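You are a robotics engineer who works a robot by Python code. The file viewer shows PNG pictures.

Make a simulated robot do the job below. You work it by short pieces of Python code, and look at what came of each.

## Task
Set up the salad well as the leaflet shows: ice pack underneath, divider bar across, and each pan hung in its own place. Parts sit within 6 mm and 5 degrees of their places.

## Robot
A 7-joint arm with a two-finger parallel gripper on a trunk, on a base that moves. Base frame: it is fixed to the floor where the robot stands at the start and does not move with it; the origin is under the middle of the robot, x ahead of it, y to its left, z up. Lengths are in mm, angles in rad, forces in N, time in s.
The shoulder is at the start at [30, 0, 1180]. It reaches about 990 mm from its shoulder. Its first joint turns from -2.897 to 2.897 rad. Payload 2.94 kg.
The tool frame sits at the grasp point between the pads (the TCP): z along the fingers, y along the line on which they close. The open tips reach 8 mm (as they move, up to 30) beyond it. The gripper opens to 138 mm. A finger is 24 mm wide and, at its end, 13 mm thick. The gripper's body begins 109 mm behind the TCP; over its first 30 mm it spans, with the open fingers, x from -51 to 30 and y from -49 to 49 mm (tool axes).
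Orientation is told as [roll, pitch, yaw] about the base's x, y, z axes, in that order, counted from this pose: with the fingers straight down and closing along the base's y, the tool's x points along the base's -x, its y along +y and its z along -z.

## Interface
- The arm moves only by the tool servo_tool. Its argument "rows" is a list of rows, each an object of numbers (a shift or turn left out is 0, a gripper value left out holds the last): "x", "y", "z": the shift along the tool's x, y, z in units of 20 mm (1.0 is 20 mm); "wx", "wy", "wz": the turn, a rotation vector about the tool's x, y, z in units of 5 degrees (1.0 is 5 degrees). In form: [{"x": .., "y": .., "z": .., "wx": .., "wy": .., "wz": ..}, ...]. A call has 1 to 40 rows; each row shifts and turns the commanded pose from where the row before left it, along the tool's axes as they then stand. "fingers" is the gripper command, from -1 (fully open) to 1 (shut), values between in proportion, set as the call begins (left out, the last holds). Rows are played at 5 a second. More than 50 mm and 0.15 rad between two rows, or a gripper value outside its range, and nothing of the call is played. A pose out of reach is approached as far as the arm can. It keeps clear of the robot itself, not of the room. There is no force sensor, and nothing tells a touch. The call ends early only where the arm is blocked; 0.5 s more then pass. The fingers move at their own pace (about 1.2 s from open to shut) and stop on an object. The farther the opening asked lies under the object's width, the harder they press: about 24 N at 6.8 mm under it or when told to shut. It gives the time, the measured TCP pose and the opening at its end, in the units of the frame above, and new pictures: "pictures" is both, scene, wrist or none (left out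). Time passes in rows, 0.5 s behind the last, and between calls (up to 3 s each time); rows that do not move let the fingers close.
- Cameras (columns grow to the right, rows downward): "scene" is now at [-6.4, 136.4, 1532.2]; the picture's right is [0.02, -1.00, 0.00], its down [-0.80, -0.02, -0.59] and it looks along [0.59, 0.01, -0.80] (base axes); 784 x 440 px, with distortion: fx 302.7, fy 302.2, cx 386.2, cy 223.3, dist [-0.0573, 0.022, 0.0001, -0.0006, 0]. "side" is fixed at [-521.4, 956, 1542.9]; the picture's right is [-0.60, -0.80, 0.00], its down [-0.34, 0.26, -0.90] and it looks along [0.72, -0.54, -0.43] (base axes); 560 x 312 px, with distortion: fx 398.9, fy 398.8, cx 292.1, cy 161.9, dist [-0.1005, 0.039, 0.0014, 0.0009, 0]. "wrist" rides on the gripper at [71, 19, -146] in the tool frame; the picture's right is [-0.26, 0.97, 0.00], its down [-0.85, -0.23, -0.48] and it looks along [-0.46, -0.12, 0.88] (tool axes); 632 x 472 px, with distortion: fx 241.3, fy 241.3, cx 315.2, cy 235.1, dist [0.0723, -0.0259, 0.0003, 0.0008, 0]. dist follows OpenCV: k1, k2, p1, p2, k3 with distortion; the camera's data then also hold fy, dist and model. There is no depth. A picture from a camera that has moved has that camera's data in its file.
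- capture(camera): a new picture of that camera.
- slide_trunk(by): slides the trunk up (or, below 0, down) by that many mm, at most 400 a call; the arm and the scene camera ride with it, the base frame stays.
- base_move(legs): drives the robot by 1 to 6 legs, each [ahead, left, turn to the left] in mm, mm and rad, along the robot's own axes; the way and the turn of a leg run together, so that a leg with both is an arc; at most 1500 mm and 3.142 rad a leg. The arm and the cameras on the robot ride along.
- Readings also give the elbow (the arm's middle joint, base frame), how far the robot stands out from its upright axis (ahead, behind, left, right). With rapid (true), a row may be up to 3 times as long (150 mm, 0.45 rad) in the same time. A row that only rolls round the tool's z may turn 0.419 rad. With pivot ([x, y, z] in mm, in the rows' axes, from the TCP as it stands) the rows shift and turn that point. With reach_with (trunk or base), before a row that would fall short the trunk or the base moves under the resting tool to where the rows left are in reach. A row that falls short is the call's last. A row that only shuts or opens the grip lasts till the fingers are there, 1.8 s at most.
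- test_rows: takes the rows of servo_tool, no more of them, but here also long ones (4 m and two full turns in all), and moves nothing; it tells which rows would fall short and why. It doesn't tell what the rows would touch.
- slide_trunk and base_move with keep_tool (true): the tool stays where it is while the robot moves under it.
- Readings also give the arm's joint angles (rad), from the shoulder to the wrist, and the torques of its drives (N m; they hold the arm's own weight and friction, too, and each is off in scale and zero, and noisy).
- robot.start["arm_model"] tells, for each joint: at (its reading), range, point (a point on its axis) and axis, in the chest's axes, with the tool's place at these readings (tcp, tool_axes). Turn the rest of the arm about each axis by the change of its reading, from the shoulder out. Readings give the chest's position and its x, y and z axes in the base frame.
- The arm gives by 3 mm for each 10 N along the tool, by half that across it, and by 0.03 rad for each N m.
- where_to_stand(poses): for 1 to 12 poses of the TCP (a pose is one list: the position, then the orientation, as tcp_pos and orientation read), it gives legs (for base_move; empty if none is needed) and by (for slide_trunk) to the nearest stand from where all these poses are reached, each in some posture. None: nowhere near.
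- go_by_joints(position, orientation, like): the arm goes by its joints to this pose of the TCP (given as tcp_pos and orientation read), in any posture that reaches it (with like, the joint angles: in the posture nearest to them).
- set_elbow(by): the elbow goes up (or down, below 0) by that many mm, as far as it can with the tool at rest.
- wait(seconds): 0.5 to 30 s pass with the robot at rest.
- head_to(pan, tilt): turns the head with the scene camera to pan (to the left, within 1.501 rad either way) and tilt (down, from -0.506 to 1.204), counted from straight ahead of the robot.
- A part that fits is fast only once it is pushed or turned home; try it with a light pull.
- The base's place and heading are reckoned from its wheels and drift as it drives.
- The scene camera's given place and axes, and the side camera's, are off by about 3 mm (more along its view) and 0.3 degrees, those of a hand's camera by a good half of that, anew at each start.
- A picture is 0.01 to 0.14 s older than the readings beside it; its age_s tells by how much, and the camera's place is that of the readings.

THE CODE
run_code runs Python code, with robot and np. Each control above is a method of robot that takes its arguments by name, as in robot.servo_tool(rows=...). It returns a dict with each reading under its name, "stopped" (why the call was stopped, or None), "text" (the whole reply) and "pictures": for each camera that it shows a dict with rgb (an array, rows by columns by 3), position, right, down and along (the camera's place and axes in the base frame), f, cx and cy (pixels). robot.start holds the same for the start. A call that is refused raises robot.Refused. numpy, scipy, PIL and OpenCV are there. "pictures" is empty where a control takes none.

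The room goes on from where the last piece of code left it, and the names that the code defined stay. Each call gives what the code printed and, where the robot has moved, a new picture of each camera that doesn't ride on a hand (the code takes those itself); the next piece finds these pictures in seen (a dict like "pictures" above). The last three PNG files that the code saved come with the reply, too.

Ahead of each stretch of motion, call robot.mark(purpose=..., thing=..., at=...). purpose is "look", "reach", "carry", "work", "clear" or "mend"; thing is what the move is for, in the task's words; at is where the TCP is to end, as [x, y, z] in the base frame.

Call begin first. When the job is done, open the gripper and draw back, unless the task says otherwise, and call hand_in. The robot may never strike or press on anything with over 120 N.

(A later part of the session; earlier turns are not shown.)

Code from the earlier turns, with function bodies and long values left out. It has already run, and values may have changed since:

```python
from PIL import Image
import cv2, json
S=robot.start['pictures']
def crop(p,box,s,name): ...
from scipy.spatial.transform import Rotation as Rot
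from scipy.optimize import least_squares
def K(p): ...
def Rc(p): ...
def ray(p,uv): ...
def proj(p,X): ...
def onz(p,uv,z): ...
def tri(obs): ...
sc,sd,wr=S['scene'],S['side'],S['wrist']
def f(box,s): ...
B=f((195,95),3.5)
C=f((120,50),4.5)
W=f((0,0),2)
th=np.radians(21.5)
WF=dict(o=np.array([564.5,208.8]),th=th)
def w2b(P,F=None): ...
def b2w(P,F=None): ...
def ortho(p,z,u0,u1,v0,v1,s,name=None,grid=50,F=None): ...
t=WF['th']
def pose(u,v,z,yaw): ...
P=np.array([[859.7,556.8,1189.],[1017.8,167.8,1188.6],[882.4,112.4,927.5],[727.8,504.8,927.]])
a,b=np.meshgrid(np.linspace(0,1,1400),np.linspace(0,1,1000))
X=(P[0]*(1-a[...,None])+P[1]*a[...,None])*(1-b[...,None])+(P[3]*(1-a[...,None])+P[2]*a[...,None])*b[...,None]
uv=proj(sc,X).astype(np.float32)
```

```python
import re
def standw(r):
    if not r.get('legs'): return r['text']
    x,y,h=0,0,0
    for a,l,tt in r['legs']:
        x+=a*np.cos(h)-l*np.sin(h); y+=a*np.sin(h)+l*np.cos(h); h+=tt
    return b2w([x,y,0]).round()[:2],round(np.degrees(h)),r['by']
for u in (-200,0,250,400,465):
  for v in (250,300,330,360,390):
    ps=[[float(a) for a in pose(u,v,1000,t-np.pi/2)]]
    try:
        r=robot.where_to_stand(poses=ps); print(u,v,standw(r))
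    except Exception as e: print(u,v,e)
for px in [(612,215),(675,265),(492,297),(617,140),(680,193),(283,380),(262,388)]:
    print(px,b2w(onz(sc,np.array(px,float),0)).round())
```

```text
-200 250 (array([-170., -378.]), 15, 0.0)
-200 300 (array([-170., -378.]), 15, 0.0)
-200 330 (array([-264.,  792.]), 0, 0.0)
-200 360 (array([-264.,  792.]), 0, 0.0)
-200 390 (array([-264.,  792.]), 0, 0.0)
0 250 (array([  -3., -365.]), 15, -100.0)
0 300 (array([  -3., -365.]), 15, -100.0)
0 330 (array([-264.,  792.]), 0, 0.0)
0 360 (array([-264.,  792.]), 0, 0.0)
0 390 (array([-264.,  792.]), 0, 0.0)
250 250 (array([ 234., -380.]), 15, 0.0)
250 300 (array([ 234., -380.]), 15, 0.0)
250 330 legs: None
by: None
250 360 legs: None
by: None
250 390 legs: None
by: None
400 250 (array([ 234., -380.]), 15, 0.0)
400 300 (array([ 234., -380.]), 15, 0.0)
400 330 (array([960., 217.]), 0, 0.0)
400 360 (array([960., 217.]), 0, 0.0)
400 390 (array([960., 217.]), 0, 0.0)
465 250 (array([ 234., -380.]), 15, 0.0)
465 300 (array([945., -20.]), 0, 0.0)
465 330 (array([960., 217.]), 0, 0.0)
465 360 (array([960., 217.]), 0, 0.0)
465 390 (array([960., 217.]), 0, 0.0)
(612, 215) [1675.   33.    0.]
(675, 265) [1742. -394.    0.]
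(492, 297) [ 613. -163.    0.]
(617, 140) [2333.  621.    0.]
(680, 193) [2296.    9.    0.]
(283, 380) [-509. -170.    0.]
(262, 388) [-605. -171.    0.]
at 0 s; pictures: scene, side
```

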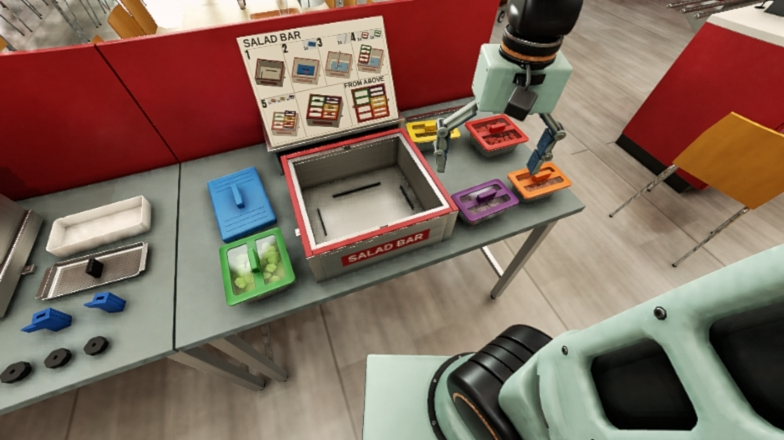

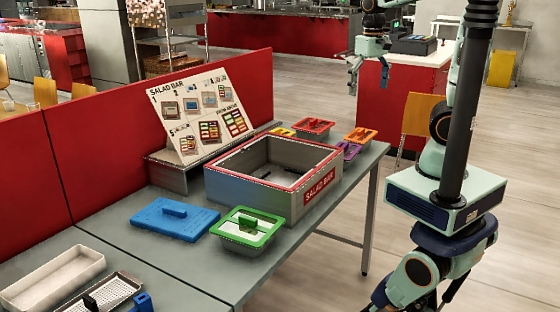

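```python
LOG=[]  # all pictures with readings
def keep(r,tag):
    for k,p in r['pictures'].items():
        p=dict(p); p['cam']=k; p['tag']=tag; p['tcp']=np.array(r['tcp_pos']) if 'tcp_pos' in r else None
        p['ori']=np.array(r['orientation']) if 'orientation' in r else None
        LOG.append(p)
    return r
keep(robot.start,'start')
cur=robot.start
def leg_to(u,v,head,r,F=None):
    x,y,h=r['robot x, y, heading']; T=w2b([u,v,0],F)[:2]-[x,y]; dt=head-h
    a=h+dt/2; d=np.array([T[0]*np.cos(a)+T[1]*np.sin(a),-T[0]*np.sin(a)+T[1]*np.cos(a)])/np.sinc(dt/2/np.pi)
    return [float(d[0]),float(d[1]),float(dt)]
leg=leg_to(-12,-415,WF['th'],cur); print(leg)
robot.mark(purpose='reach',thing='ice pack',at=[597,603,860])
cur=robot.base_move(legs=[leg]); print(cur['text'])
print(b2w(list(cur['robot x, y, heading'][:2])+[0]))
def cap(c,tag):
    r=robot.capture(camera=c); p=dict(r['pictures'][c]); p['cam']=c; p['tag']=tag
    p['tcp']=np.array(r.get('tcp_pos',cur['tcp_pos'])); p['ori']=np.array(r.get('orientation',cur['orientation'])); LOG.append(p); return p
sc1=cap('scene','s1'); wr1=cap('wrist','s1'); sd1=cap('side','s1')
crop(wr1,(0,0,632,472),2,'a.png'); crop(sc1,(0,0,784,440),2,'b.png')
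```

```text
[185.72276317790917, 31.09235509474193, 0.3849724354387525]
time_s: 1.8
tcp_pos: [510.3, 179.0, 1198.3]
orientation: [-0.001, 0.001, 0.382]
finger_gap: 138.0
joint angles: [-0.6, -0.187, -0.583, 2.023, -0.106, 1.276, 0.058]
joint torques: [-0.06, -4.26, 0.64, -7.76, 0.03, 0.07, -0.13]
elbow: [192.7, 32.8, 1536.0]
trunk travel left (down, up): [-400.0, 54.0]
robot x, y, heading: [174.8, 66.4, 0.384]
stands out: [405.0, 283.0, 283.0, 283.0]
chest position: [173.5, 67.6, 1180.3]
chest axes: [[0.9278, 0.3731, -0.0002], [-0.3731, 0.9278, -0.0001], [0.0002, 0.0002, 1.0]]
head pan, tilt: [0.019, 0.935]
[ -13.95320856 -414.66752703    0.        ]
at 2 s; pictures: scene, side, a.png, b.png
```

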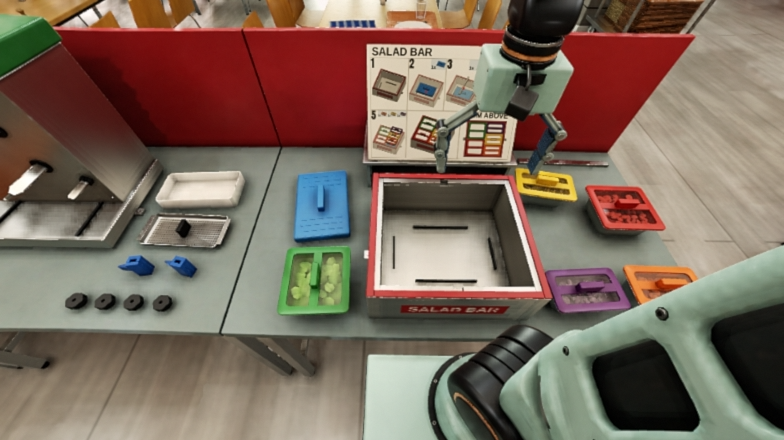

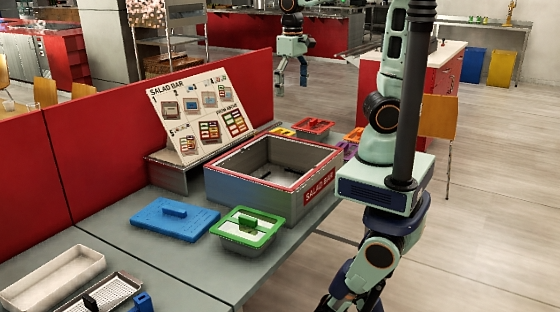

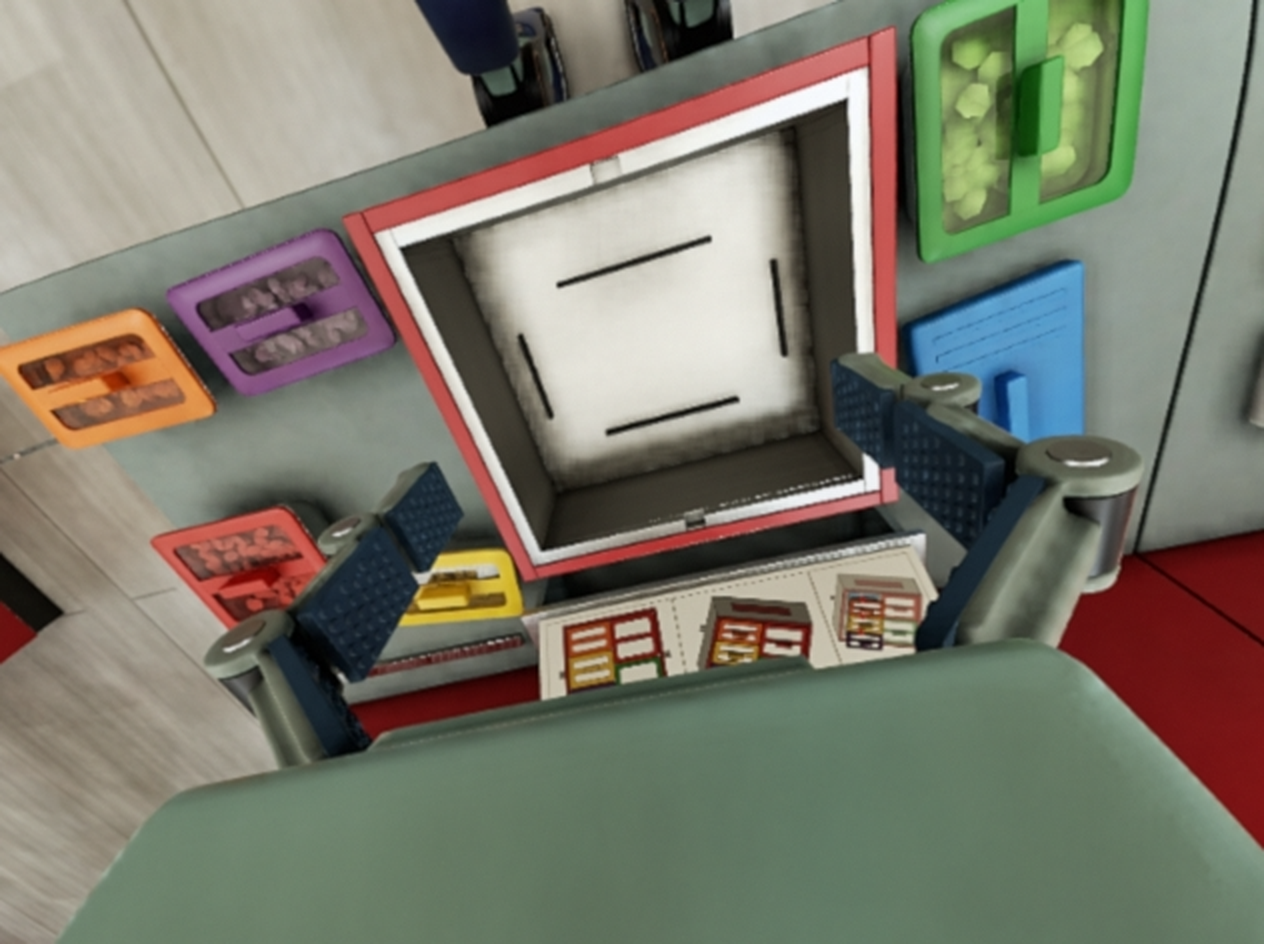

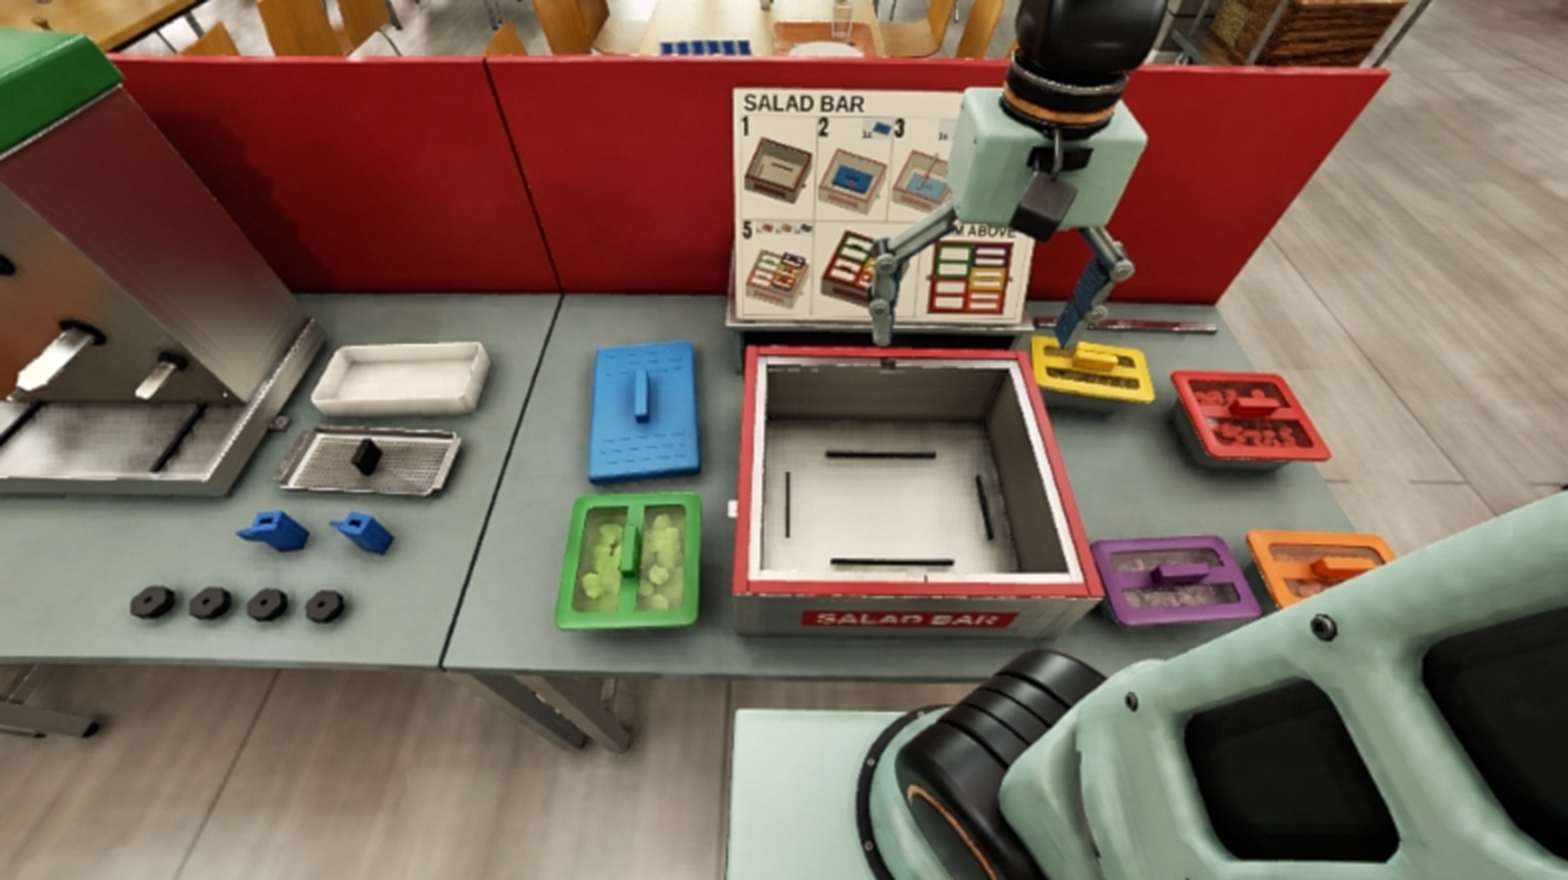

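```python
ortho(wr1,942,-220,220,-200,200,2.8,'a.png')
ortho(sc1,942,-220,220,-200,200,2.8,'b.png')
a=ortho(sc1,812,250,700,330,470,3); b=ortho(wr1,812,250,700,330,470,3); c=ortho(sd1,812,250,700,330,470,3)
Image.fromarray(np.vstack([a,b,c])).save('c.png')
```

```text
at 2 s; pictures: a.png, b.png, c.png
```

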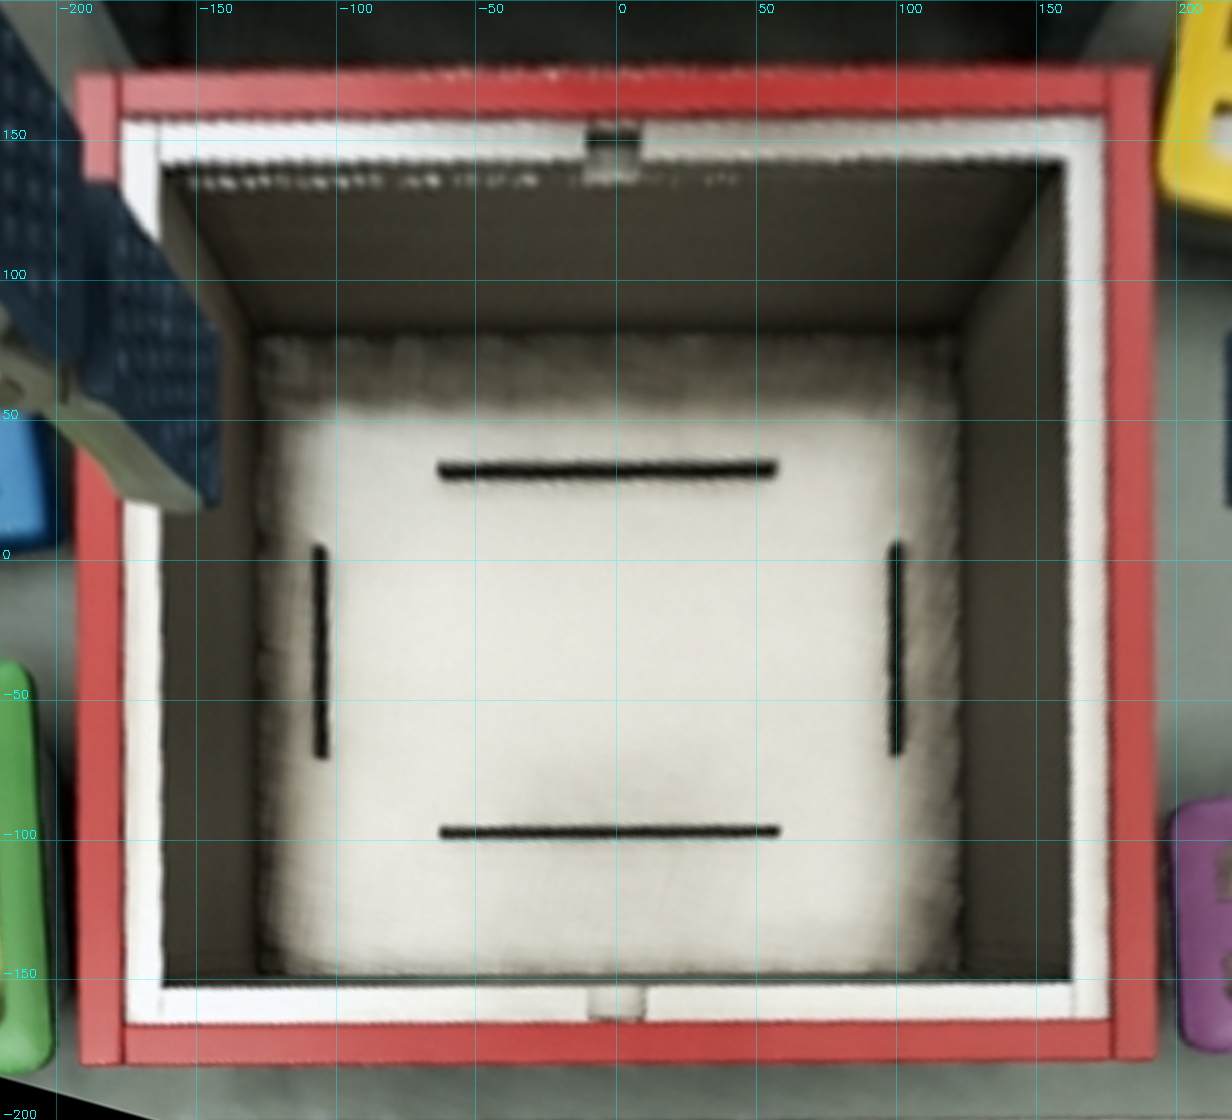

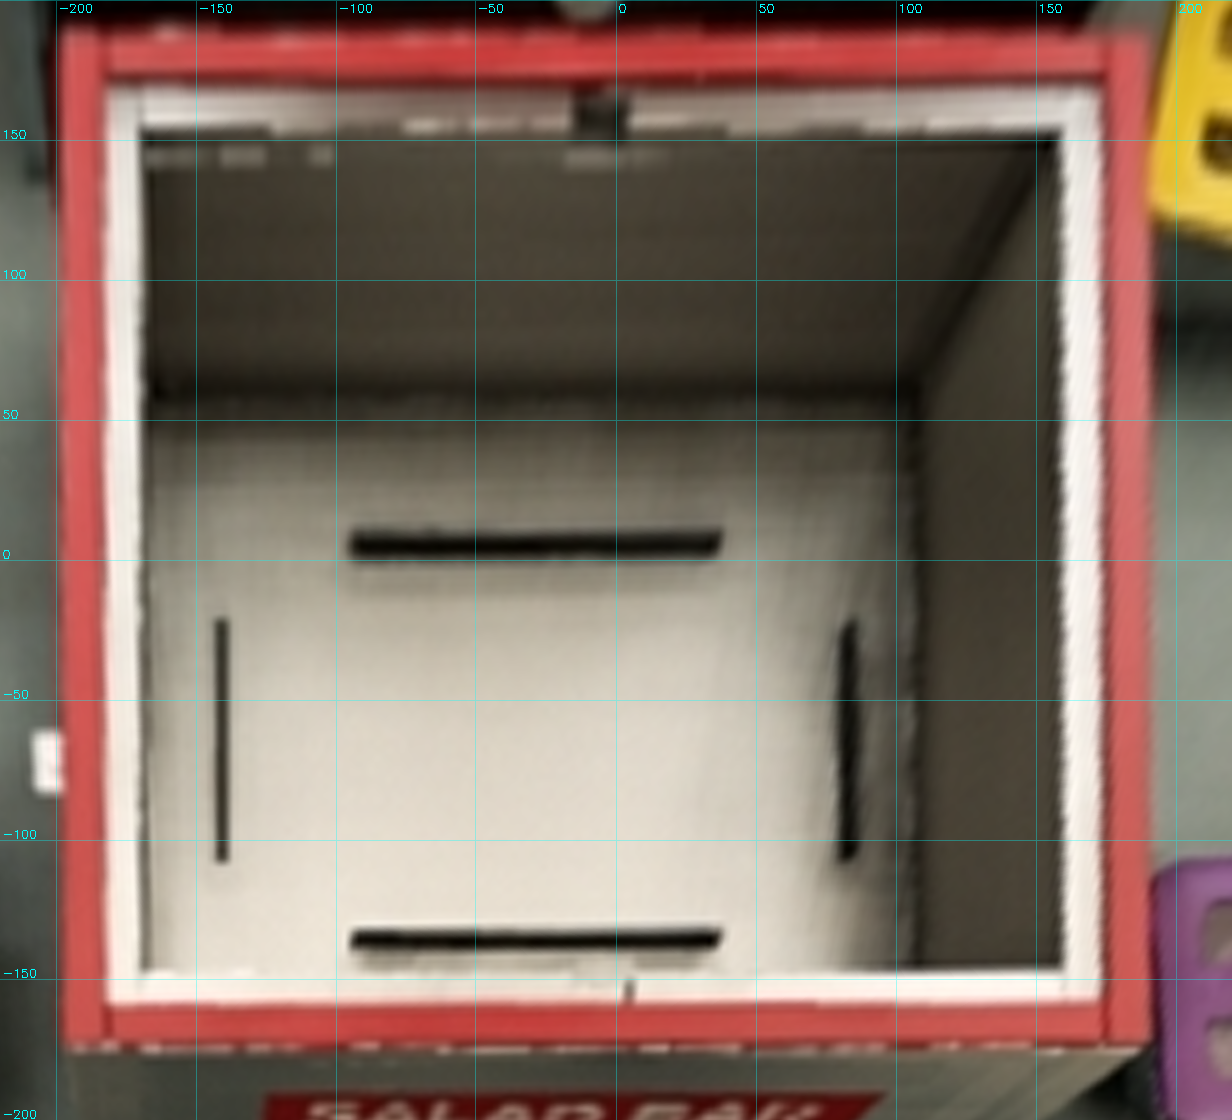

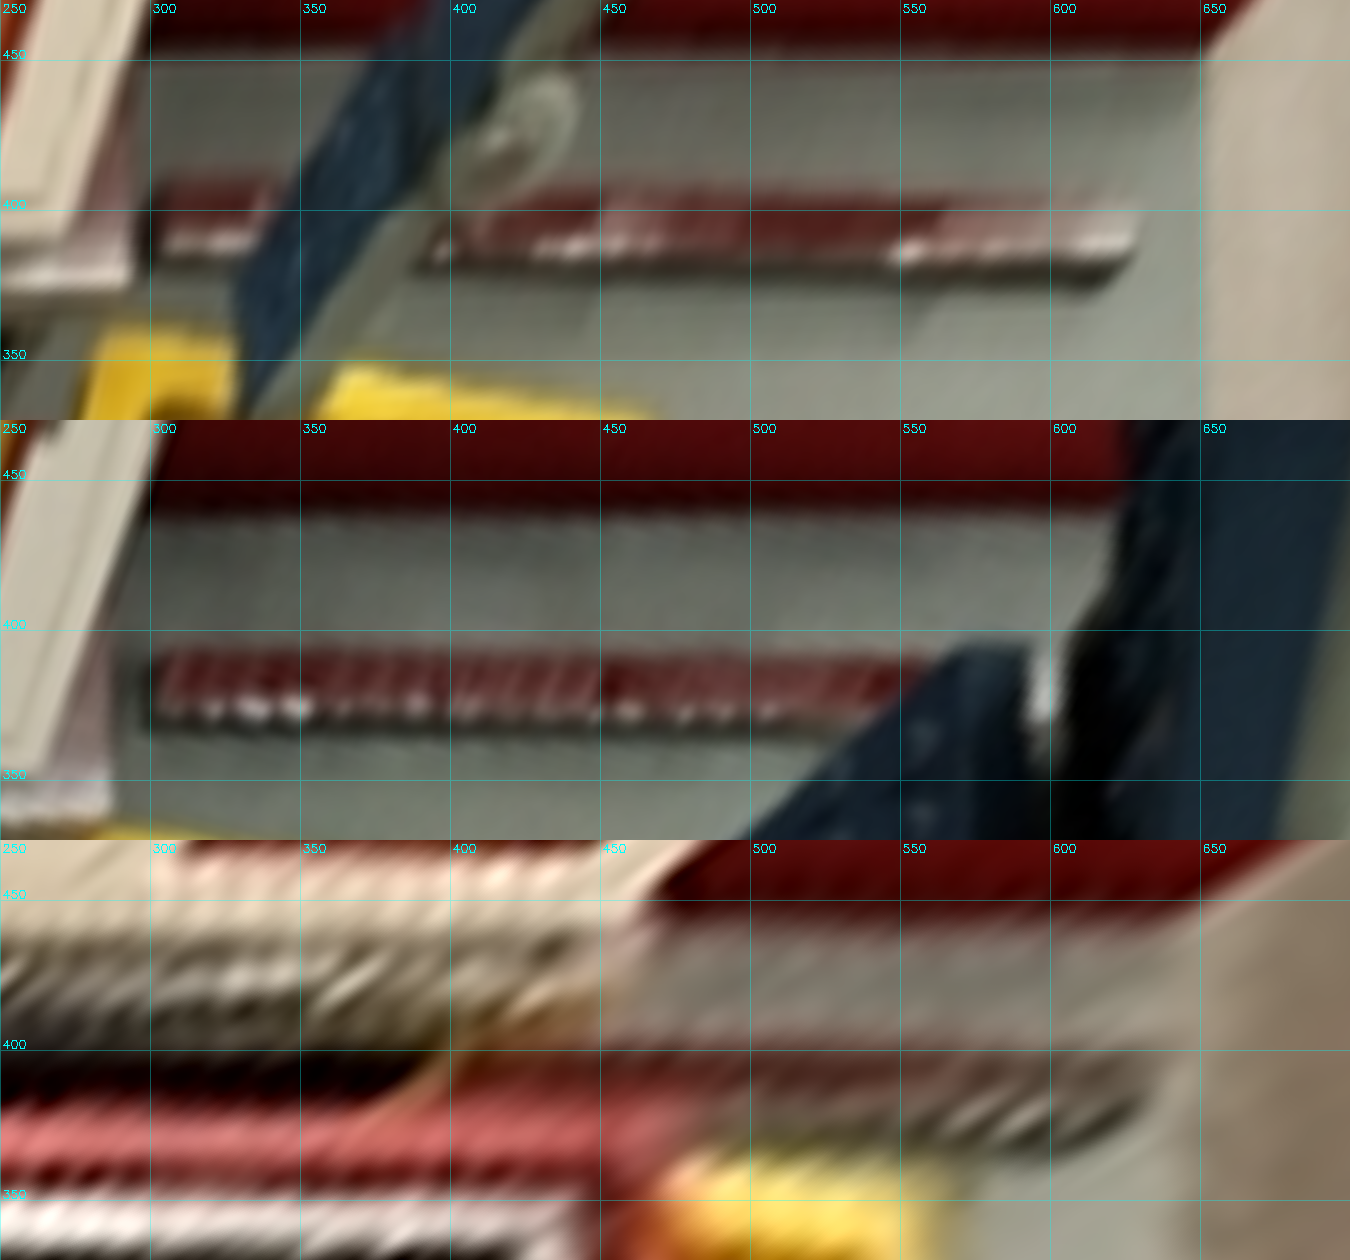

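```python
import time
from scipy.ndimage import map_coordinates, gaussian_filter1d
def chan(p,name):
    c=p.setdefault('_ch',{})
    if name not in c:
        I=p['rgb'].astype(float); R,G,Bb=I[...,0],I[...,1],I[...,2]
        c[name]=dict(red=R-(G+Bb)/2,lum=(R+G+Bb)/3,gb=(G+Bb)/2,blue=Bb-R,green=G-(R+Bb)/2,orange=R-Bb,yellow=(R+G)/2-Bb,purple=(R+Bb)/2-G)[name]
    return c[name]
def find_edges(p,pc,A,Bp,out,ch,sign,n=20,rng=4,thr=8):
    """p raw pic, pc corrected cam; A,B 3D ends(base), out: 3D direction; sign: +1 channel rises along out"""
    I=chan(p,ch); res=[]
    for s in np.linspace(0,1,n):
        X=A+(Bp-A)*s; q=proj(pc,X)
        if not(3<q[0]<I.shape[1]-4 and 3<q[1]<I.shape[0]-4): continue
        if 'mask' in p and p['mask'][int(q[1]),int(q[0])]: continue
        tg=proj(pc,X+(Bp-A)/np.linalg.norm(Bp-A))-q; tg/=np.linalg.norm(tg); nn=np.array([-tg[1],tg[0]])
        if nn@(proj(pc,X+out)-q)<0: nn=-nn
        ts=np.arange(-rng-2,rng+2.01,.25)
        pr=np.mean([map_coordinates(I,(q[None]+ts[:,None]*nn+k*tg)[:,::-1].T,order=1,mode='nearest') for k in (-1.5,-.5,.5,1.5)],0)
        g=sign*gaussian_filter1d(pr,2.5,order=1)*4
        i=8+np.argmax(g[8:-8])
        if g[i]<thr or g[i]<g[i-1] or g[i]<g[i+1]: continue
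        d=.5*(g[i-1]-g[i+1])/(g[i-1]-2*g[i]+g[i+1]-1e-9)
        res.append((s,q+(ts[i]+d*.25)*nn,nn))
    return res
def corr(p,e):
    """mount error e: 3 shifts (camera axes, mm), 3 turns (deg)"""
    R=Rc(p); q=dict(p); q['position']=p['position']+e[:3]@R
    R2=Rot.from_rotvec(np.radians(e[3:6])).as_matrix().T@R
    q['right'],q['down'],q['along']=R2; return q
for i,p in enumerate(LOG): print(i,p['cam'],p['tag'],p['position'],p['tcp'],p['ori'])
def ToolR(ori): return Rot.from_euler('xyz',ori).as_matrix()@np.diag([-1.,1,-1])
for p in LOG:
    if p['cam']=='wrist':
        T=ToolR(p['ori']); print((p['position']-p['tcp'])@T,(Rc(p)@T).round(4))
crop(wr1,(160,0,470,300),4,'a.png')
crop(sc1,(270,160,560,330),5,'b.png')
```

```text
0 scene start [  -6.4  136.4 1532.2] [ 353.5  -20.4 1196.7] [ 0.001 -0.001  0.   ]
1 wrist start [ 282.9   -2.6 1343.4] [ 353.5  -20.4 1196.7] [ 0.001 -0.001  0.   ]
2 side start [-521.4  956.  1542.9] [ 353.5  -20.4 1196.7] [ 0.001 -0.001  0.   ]
3 scene s1 [ 117.5  190.8 1532.2] [ 510.3  179.  1198.3] [-0.001  0.001  0.382]
4 wrist s1 [ 437.2  169.9 1344.1] [ 510.3  179.  1198.3] [-0.001  0.001  0.382]
5 side s1 [-521.4  956.  1542.9] [ 510.3  179.  1198.3] [-0.001  0.001  0.382]
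[  70.45326472   17.9467616  -146.75265326] [[-0.2624  0.965   0.0018]
 [-0.8482 -0.2297 -0.4772]
 [-0.46   -0.1267  0.8788]]
[  71.36905612   18.66018415 -145.74743687] [[-2.605e-01  9.655e-01 -2.000e-04]
 [-8.498e-01 -2.294e-01 -4.745e-01]
 [-4.582e-01 -1.235e-01  8.802e-01]]
at 2 s; pictures: a.png, b.png
```

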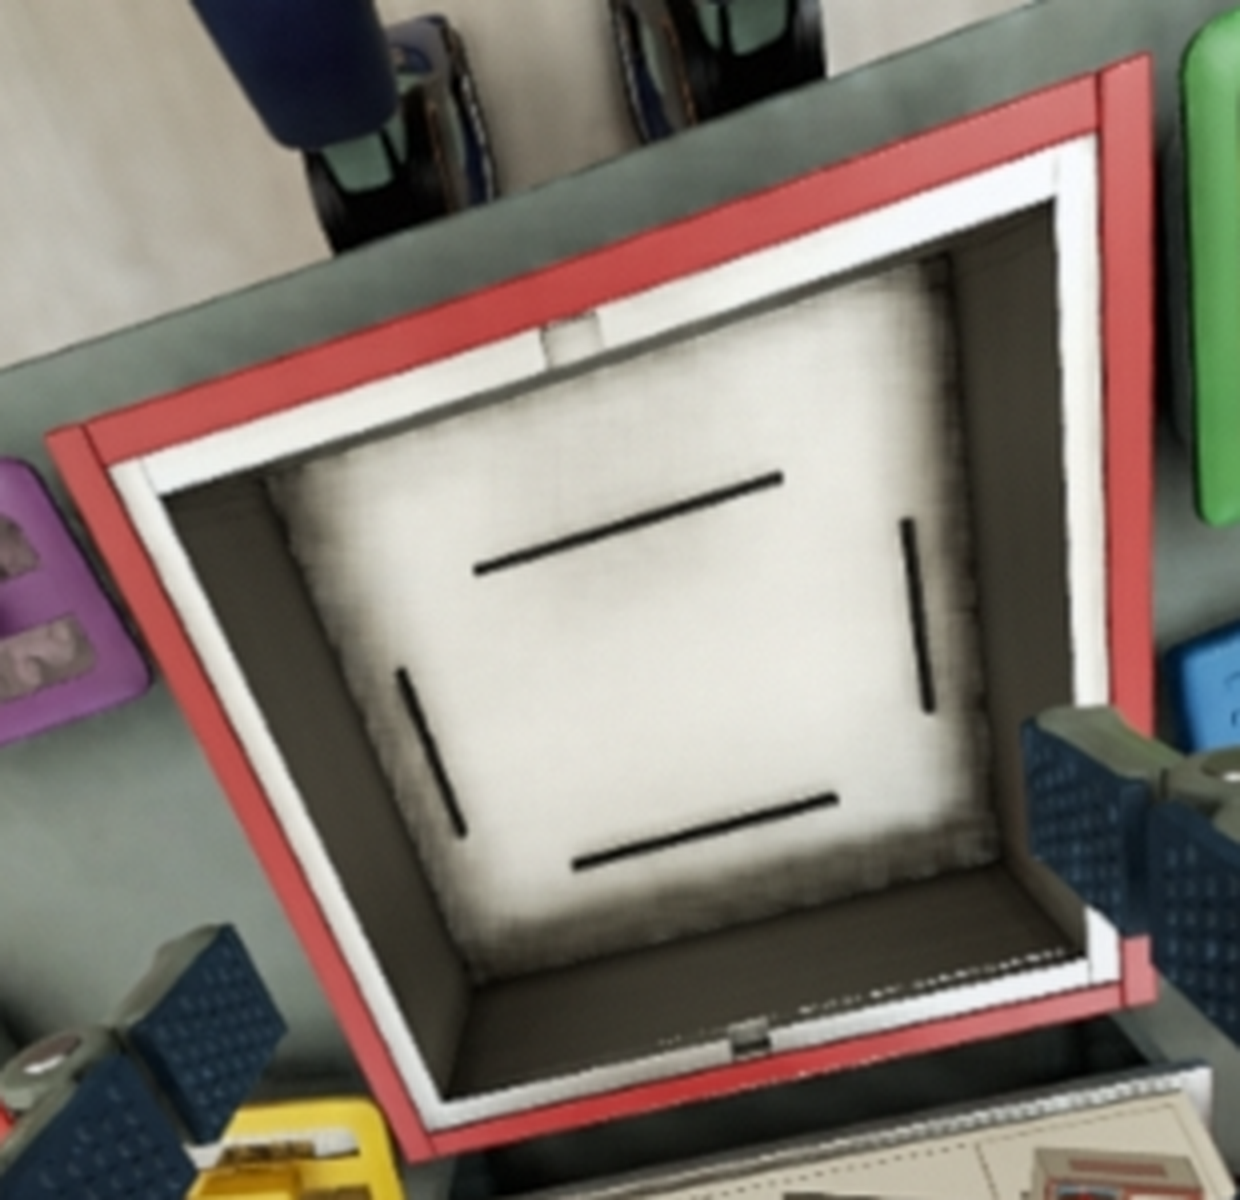

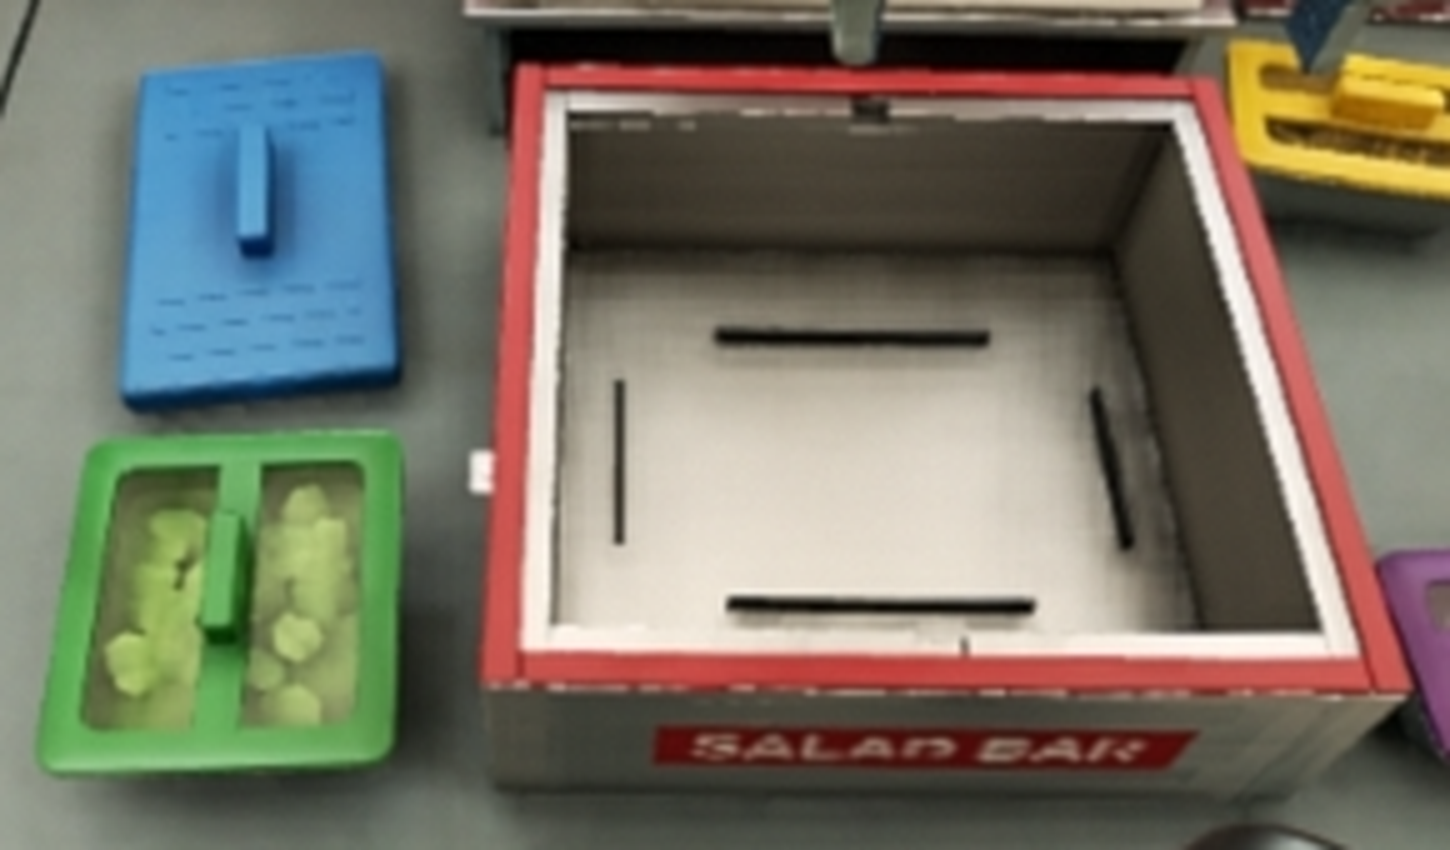

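```python
PAR=dict(zr=942.,Au=192.5,Av=178.5,au=178.5,av=164.5,dl=5.,bu=164.5,bv=150.5,gu=134.,gv=84.,zg=817.,tr=5.,
 o0x=564.5,o0y=208.8,t0=22.,o1x=564.5,o1y=208.8,t1=22.,b_red=0.,b_gb=0.,b_lum=0.)
PRI={}
for c,(sp,sa) in dict(scene=(3,.3),wrist=(1.7,.17),side=(3,.3)).items():
    for i in range(6):
        PAR[f'{c}{i}']=0.; PRI[f'{c}{i}']=(0,[sp,sp,2*sp,sa,sa,sa][i])
for k in ('b_red','b_gb','b_lum'): PRI[k]=(0,.3)
PRI['tr']=(5,3); PRI['dl']=(5,3)
for p in LOG: p['stand']=0 if (p['tag']=='start' or p['cam']=='side') else 1
def Fr(P,s): return dict(o=np.array([P[f'o{s}x'],P[f'o{s}y']]),th=np.radians(P[f't{s}']))
def cc(p,P=None):
    P=P or PAR; return corr(p,np.array([P[f"{p['cam']}{i}"] for i in range(6)]))
def well_edge(P,kind,side,inner):
    ax,sg={'L':(0,-1),'R':(0,1),'F':(1,-1),'B':(1,1)}[side]
    if kind=='outer': h=(P['Au'],P['Av']); z=P['zr']-(0 if inner else P['tr'])
    if kind=='rw': h=(P['au'],P['av']); z=P['zr']-(P['dl'] if inner else 0)
    if kind=='ledge': h=(P['bu'],P['bv']); z=P['zr']-P['dl']
    if kind=='guide': h=(P['gu'],P['gv']); z=P['zg']
    L={'outer':(165,178),'rw':(150,165),'ledge':(138,152),'guide':(42,68)}[kind][ax]
    A=np.zeros(3);Bq=np.zeros(3);out=np.zeros(3)
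    A[ax]=Bq[ax]=sg*h[ax];A[1-ax]=-L;Bq[1-ax]=L;A[2]=Bq[2]=z;out[ax]=sg
    return A,Bq,out
def find_line(p,pc,A,Bp,n=10,rng=5):
    I=chan(p,'lum');res=[]
    for s in np.linspace(0,1,n):
        X=A+(Bp-A)*s; q=proj(pc,X)
        if not(8<q[0]<I.shape[1]-9 and 8<q[1]<I.shape[0]-9): continue
        if 'mask' in p and p['mask'][int(q[1]),int(q[0])]: continue
        tg=proj(pc,X+(Bp-A)/np.linalg.norm(Bp-A))-q; tg/=np.linalg.norm(tg); nn=np.array([-tg[1],tg[0]])
        ts=np.arange(-rng-3,rng+3.01,.25)
        pr=np.mean([map_coordinates(I,(q[None]+ts[:,None]*nn+k*tg)[:,::-1].T,order=1,mode='nearest') for k in (-1,0,1)],0)
        g=gaussian_filter1d(pr,4); i=12+np.argmin(g[12:-12])
        if min(pr[i-12],pr[i+12])-pr[i]<45: continue
        d=.5*(g[i-1]-g[i+1])/(g[i-1]-2*g[i]+g[i+1]+1e-9)
        if abs(d)<1: res.append((s,q+(ts[i]+d*.25)*nn,nn))
    return res
def dirw(d,F): return w2b(d,F)-w2b([0,0,0],F)
def collect(p,P,rng,kinds=('outer','rw','ledge','guide'),skip=()):
    pc=cc(p,P);F=Fr(P,p['stand']); cw=b2w(pc['position'],F); obs=[]
    for kind in kinds:
        for side in 'LRFB':
            if (kind,side) in skip: continue
            A,Bq,out=well_edge(P,kind,side,True); inner=(cw-A)@out<0
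            A,Bq,out=well_edge(P,kind,side,inner)
            a,b,o=w2b(A,F),w2b(Bq,F),dirw(out,F)
            if kind=='outer': ch='red'; e=find_edges(p,pc,a,b,o,'red',-1,24,rng,18)
            if kind=='rw': ch='gb'; e=find_edges(p,pc,a,b,o,'gb',-1,24,rng,18)
            if kind=='ledge':
                ch='lum'; e=find_edges(p,pc,a,b,o,'lum',1,24,rng,25) if inner else []
            if kind=='guide': ch=None; e=find_line(p,pc,a,b,10,rng)
            if len(e)>=4: obs.append(dict(p=p,fn=(lambda P,k=kind,s=side,i=inner:well_edge(P,k,s,i)[:2]),ch=ch,name=kind+side,s=np.array([x[0] for x in e]),q=np.array([x[1] for x in e]),n=np.array([x[2] for x in e])))
    return obs
def res_obs(o,P,cache):
    p=o['p']
    if id(p) not in cache: cache[id(p)]=cc(p,P)
    pc=cache[id(p)];F=Fr(P,p['stand']);A,Bq=o['fn'](P)
    X=w2b(A+(Bq-A)*o['s'][:,None],F)
    r=((proj(pc,X)-o['q'])*o['n']).sum(1)
    return r+(P.get('b_'+o['ch'],0) if o['ch'] else 0)
def solve(obs,free,extra=None,P0=None,show=True,sig=1.0):
    P=dict(P0 or PAR)
    def fun(x):
        P.update(zip(free,x)); cache={}
        r=[res_obs(o,P,cache) for o in obs]
        r=[np.sign(a)*np.sqrt(np.log1p((a/.5)**2))*.5/(sig*.25*np.sqrt(len(a))) for a in r]
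        r.append([(P[k]-PRI[k][0])/PRI[k][1] for k in free if k in PRI])
        if extra: r.append(extra(P))
        return np.concatenate(r)
    s=least_squares(fun,[P[k] for k in free],diff_step=None,x_scale='jac'); fun(s.x)
    sd_=np.sqrt(np.diag(np.linalg.pinv(s.jac.T@s.jac)))
    if show: print(' '.join(f'{k}={P[k]:.2f}({e:.2f})' for k,e in zip(free,sd_)),'cost',s.cost)
    return P
def odo(P):
    return [(P['o1x']-P['o0x'])/4,(P['o1y']-P['o0y'])/4,(P['t1']-P['t0'])/.4]
def report(obs,P):
    last=None
    for o in obs:
        if o['p'] is not last: print('\n',o['p']['cam'],o['p']['tag'],end=': '); last=o['p']
        r=res_obs(o,P,{}); print(f"{o['name']}[{len(r)}] {np.median(r):.2f}/{1.48*np.median(abs(r-np.median(r))):.2f}",end=' ')
    print()
# gripper mask for open fingers
def gmask(poly):
    m=np.zeros((472,632),np.uint8)
    for q in poly: cv2.fillPoly(m,[np.array(q,np.int32)],1)
    return m>0
BODY=[(20,472),(80,395),(190,362),(400,322),(530,314),(560,335),(632,430),(632,472)]
MOPEN=gmask([BODY,[(412,175),(495,180),(580,215),(565,300),(530,330),(455,330),(470,275),(412,220)],[(220,225),(238,255),(185,340),(190,375),(135,390),(95,325),(160,250)]])
for p in LOG:
    if p['cam']=='wrist': p['mask']=MOPEN
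free=[k for k in PAR]
for rng in (5,3,2):
    obs=[]
    for p in LOG[:5]: obs+=collect(p,PAR,rng,kinds=('outer','rw','ledge','guide') if p['cam']!='side' else ('outer','ledge'))
    PAR=solve(obs,free,odo)
report(obs,PAR)
```

```text
zr=937.60(3.97) Au=194.94(1.48) Av=180.10(1.46) au=180.30(1.34) av=165.80(1.28) dl=6.16(0.64) bu=167.71(1.28) bv=152.55(1.24) gu=136.37(0.97) gv=85.41(0.65) zg=814.47(4.71) tr=1.70(1.26) o0x=566.12(3.27) o0y=207.92(1.97) t0=22.22(0.16) o1x=565.03(2.65) o1y=209.47(1.63) t1=22.19(0.16) b_red=0.29(0.20) b_gb=-0.04(0.20) b_lum=-0.24(0.20) scene0=0.49(2.01) scene1=4.30(1.91) scene2=-1.99(3.21) scene3=-0.28(0.12) scene4=0.17(0.13) scene5=0.03(0.13) wrist0=0.60(1.53) wrist1=1.28(1.56) wrist2=-1.11(2.84) wrist3=-0.05(0.11) wrist4=0.03(0.09) wrist5=0.01(0.13) side0=0.58(2.74) side1=0.25(2.78) side2=1.65(5.59) side3=-0.13(0.13) side4=0.08(0.14) side5=0.04(0.17) cost 28.978066090437608
zr=937.60(3.96) Au=194.93(1.48) Av=180.05(1.46) au=180.27(1.34) av=165.76(1.28) dl=6.13(0.65) bu=167.67(1.28) bv=152.52(1.24) gu=136.35(0.97) gv=85.39(0.65) zg=814.48(4.71) tr=1.69(1.26) o0x=566.12(3.27) o0y=208.00(1.98) t0=22.23(0.16) o1x=564.97(2.64) o1y=209.54(1.64) t1=22.18(0.16) b_red=0.29(0.20) b_gb=-0.03(0.20) b_lum=-0.23(0.20) scene0=0.35(2.01) scene1=4.27(1.91) scene2=-1.95(3.21) scene3=-0.29(0.12) scene4=0.17(0.13) scene5=0.03(0.13) wrist0=0.55(1.53) wrist1=1.28(1.55) wrist2=-1.09(2.84) wrist3=-0.04(0.11) wrist4=0.04(0.09) wrist5=0.01(0.13) side0=0.60(2.74) side1=0.25(2.78) side2=1.65(5.59) side3=-0.13(0.13) side4=0.08(0.14) side5=0.04(0.17) cost 27.25611063347009
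zr=937.60(3.96) Au=194.93(1.48) Av=180.05(1.46) au=180.27(1.34) av=165.76(1.28) dl=6.13(0.65) bu=167.67(1.28) bv=152.52(1.24) gu=136.35(0.97) gv=85.39(0.65) zg=814.47(4.71) tr=1.69(1.26) o0x=566.12(3.27) o0y=208.00(1.98) t0=22.23(0.16) o1x=564.97(2.64) o1y=209.54(1.64) t1=22.18(0.16) b_red=0.29(0.20) b_gb=-0.03(0.20) b_lum=-0.23(0.20) scene0=0.35(2.01) scene1=4.27(1.91) scene2=-1.95(3.21) scene3=-0.29(0.12) scene4=0.17(0.13) scene5=0.03(0.13) wrist0=0.55(1.53) wrist1=1.28(1.55) wrist2=-1.09(2.84) wrist3=-0.04(0.11) wrist4=0.04(0.09) wrist5=0.01(0.13) side0=0.60(2.74) side1=0.25(2.78) side2=1.65(5.59) side3=-0.13(0.13) side4=0.08(0.14) side5=0.04(0.17) cost 27.25646328231332

 scene start: outerL[24] -0.16/0.19 outerR[20] 0.48/0.16 outerF[24] 0.11/0.19 outerB[24] -0.31/0.10 rwL[24] 0.13/0.21 rwR[24] 0.16/0.10 rwF[24] -0.17/0.15 rwB[23] 0.23/0.18 ledgeL[24] -0.16/0.33 ledgeR[24] 0.18/0.12 ledgeB[12] 0.04/0.20 guideL[10] 0.12/0.03 guideR[8] 0.08/0.17 guideB[10] 0.02/0.05 
 wrist start: outerL[24] 0.29/0.38 outerR[22] -0.09/0.08 outerF[24] 0.00/0.12 outerB[7] -0.17/0.37 rwL[24] -0.10/0.18 rwR[24] 0.14/0.31 rwF[24] -0.18/0.16 rwB[9] -0.30/0.14 ledgeL[21] 0.25/0.30 ledgeR[24] -0.11/0.17 ledgeB[8] -0.00/0.16 guideR[10] -0.13/0.10 guideF[8] -0.06/0.04 
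 side start: outerL[24] -0.08/0.06 outerR[17] -0.28/0.04 outerF[24] 0.01/0.12 outerB[22] 0.04/0.09 ledgeR[24] 0.13/0.07 ledgeB[24] 0.01/0.16 
 scene s1: outerL[24] 0.06/0.12 outerR[19] 0.22/0.12 outerF[24] 0.18/0.26 outerB[24] -0.10/0.14 rwL[24] 0.32/0.23 rwR[24] -0.15/0.11 rwF[24] 0.04/0.14 rwB[22] 0.02/0.13 ledgeL[24] -0.07/0.37 ledgeR[24] -0.06/0.10 ledgeB[19] 0.12/0.21 guideL[10] -0.38/0.06 guideR[10] -0.16/0.09 guideF[10] 0.07/0.04 guideB[10] 0.07/0.09 
 wrist s1: outerL[14] -0.34/0.36 outerR[22] 0.17/0.19 outerF[24] -0.06/0.30 outerB[24] 0.18/0.19 rwL[14] -0.15/0.15 rwR[24] -0.02/0.17 rwF[24] 0.40/0.23 rwB[24] -0.06/0.12 ledgeL[14] -0.09/0.15 ledgeR[24] 0.01/0.23 ledgeF[24] -0.12/0.13 ledgeB[22] 0.15/0.09 guideL[10] -0.06/0.09 guideR[10] -0.03/0.02 guideF[10] -0.13/0.04 guideB[10] -0.22/0.06
at 2 s; pictures: none, as the robot has not moved
```

```python
WF=Fr(PAR,1); F0=Fr(PAR,0)
def triw(obs,P=None):
    P=P or PAR; A=np.zeros((3,3)); b=np.zeros(3); L=[]
    for p,uv in obs:
        pc=cc(p,P);F=Fr(P,p['stand']); o=b2w(pc['position'],F); d=b2w(pc['position']+ray(pc,np.array(uv,float)),F)-o
        M=np.eye(3)-np.outer(d,d); A+=M; b+=M@o; L.append((pc,F,uv))
    X=np.linalg.solve(A,b)
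    return X.round(1),[(proj(pc,w2b(X,F))-uv).round(1).tolist() for pc,F,uv in L]
def ow(p,z,u0,u1,v0,v1,s,name=None,grid=50,P=None):
    P=P or PAR; return ortho(cc(p,P),z,u0,u1,v0,v1,s,name,grid,Fr(P,p['stand']))
sc0,wr0,sd0=LOG[:3]
Image.fromarray(np.hstack([ow(p,822,-470,-250,20,340,2.2,grid=20) for p in (sc1,wr1,sd0)])).save('a.png')
Image.fromarray(np.hstack([ow(p,845,-420,-310,100,260,4.4,grid=10) for p in (sc1,wr1,sd0)])).save('b.png')
crop(sd0,(125,190,225,250),12,'c.png')
```

```text
at 2 s; pictures: a.png, b.png, c.png
```

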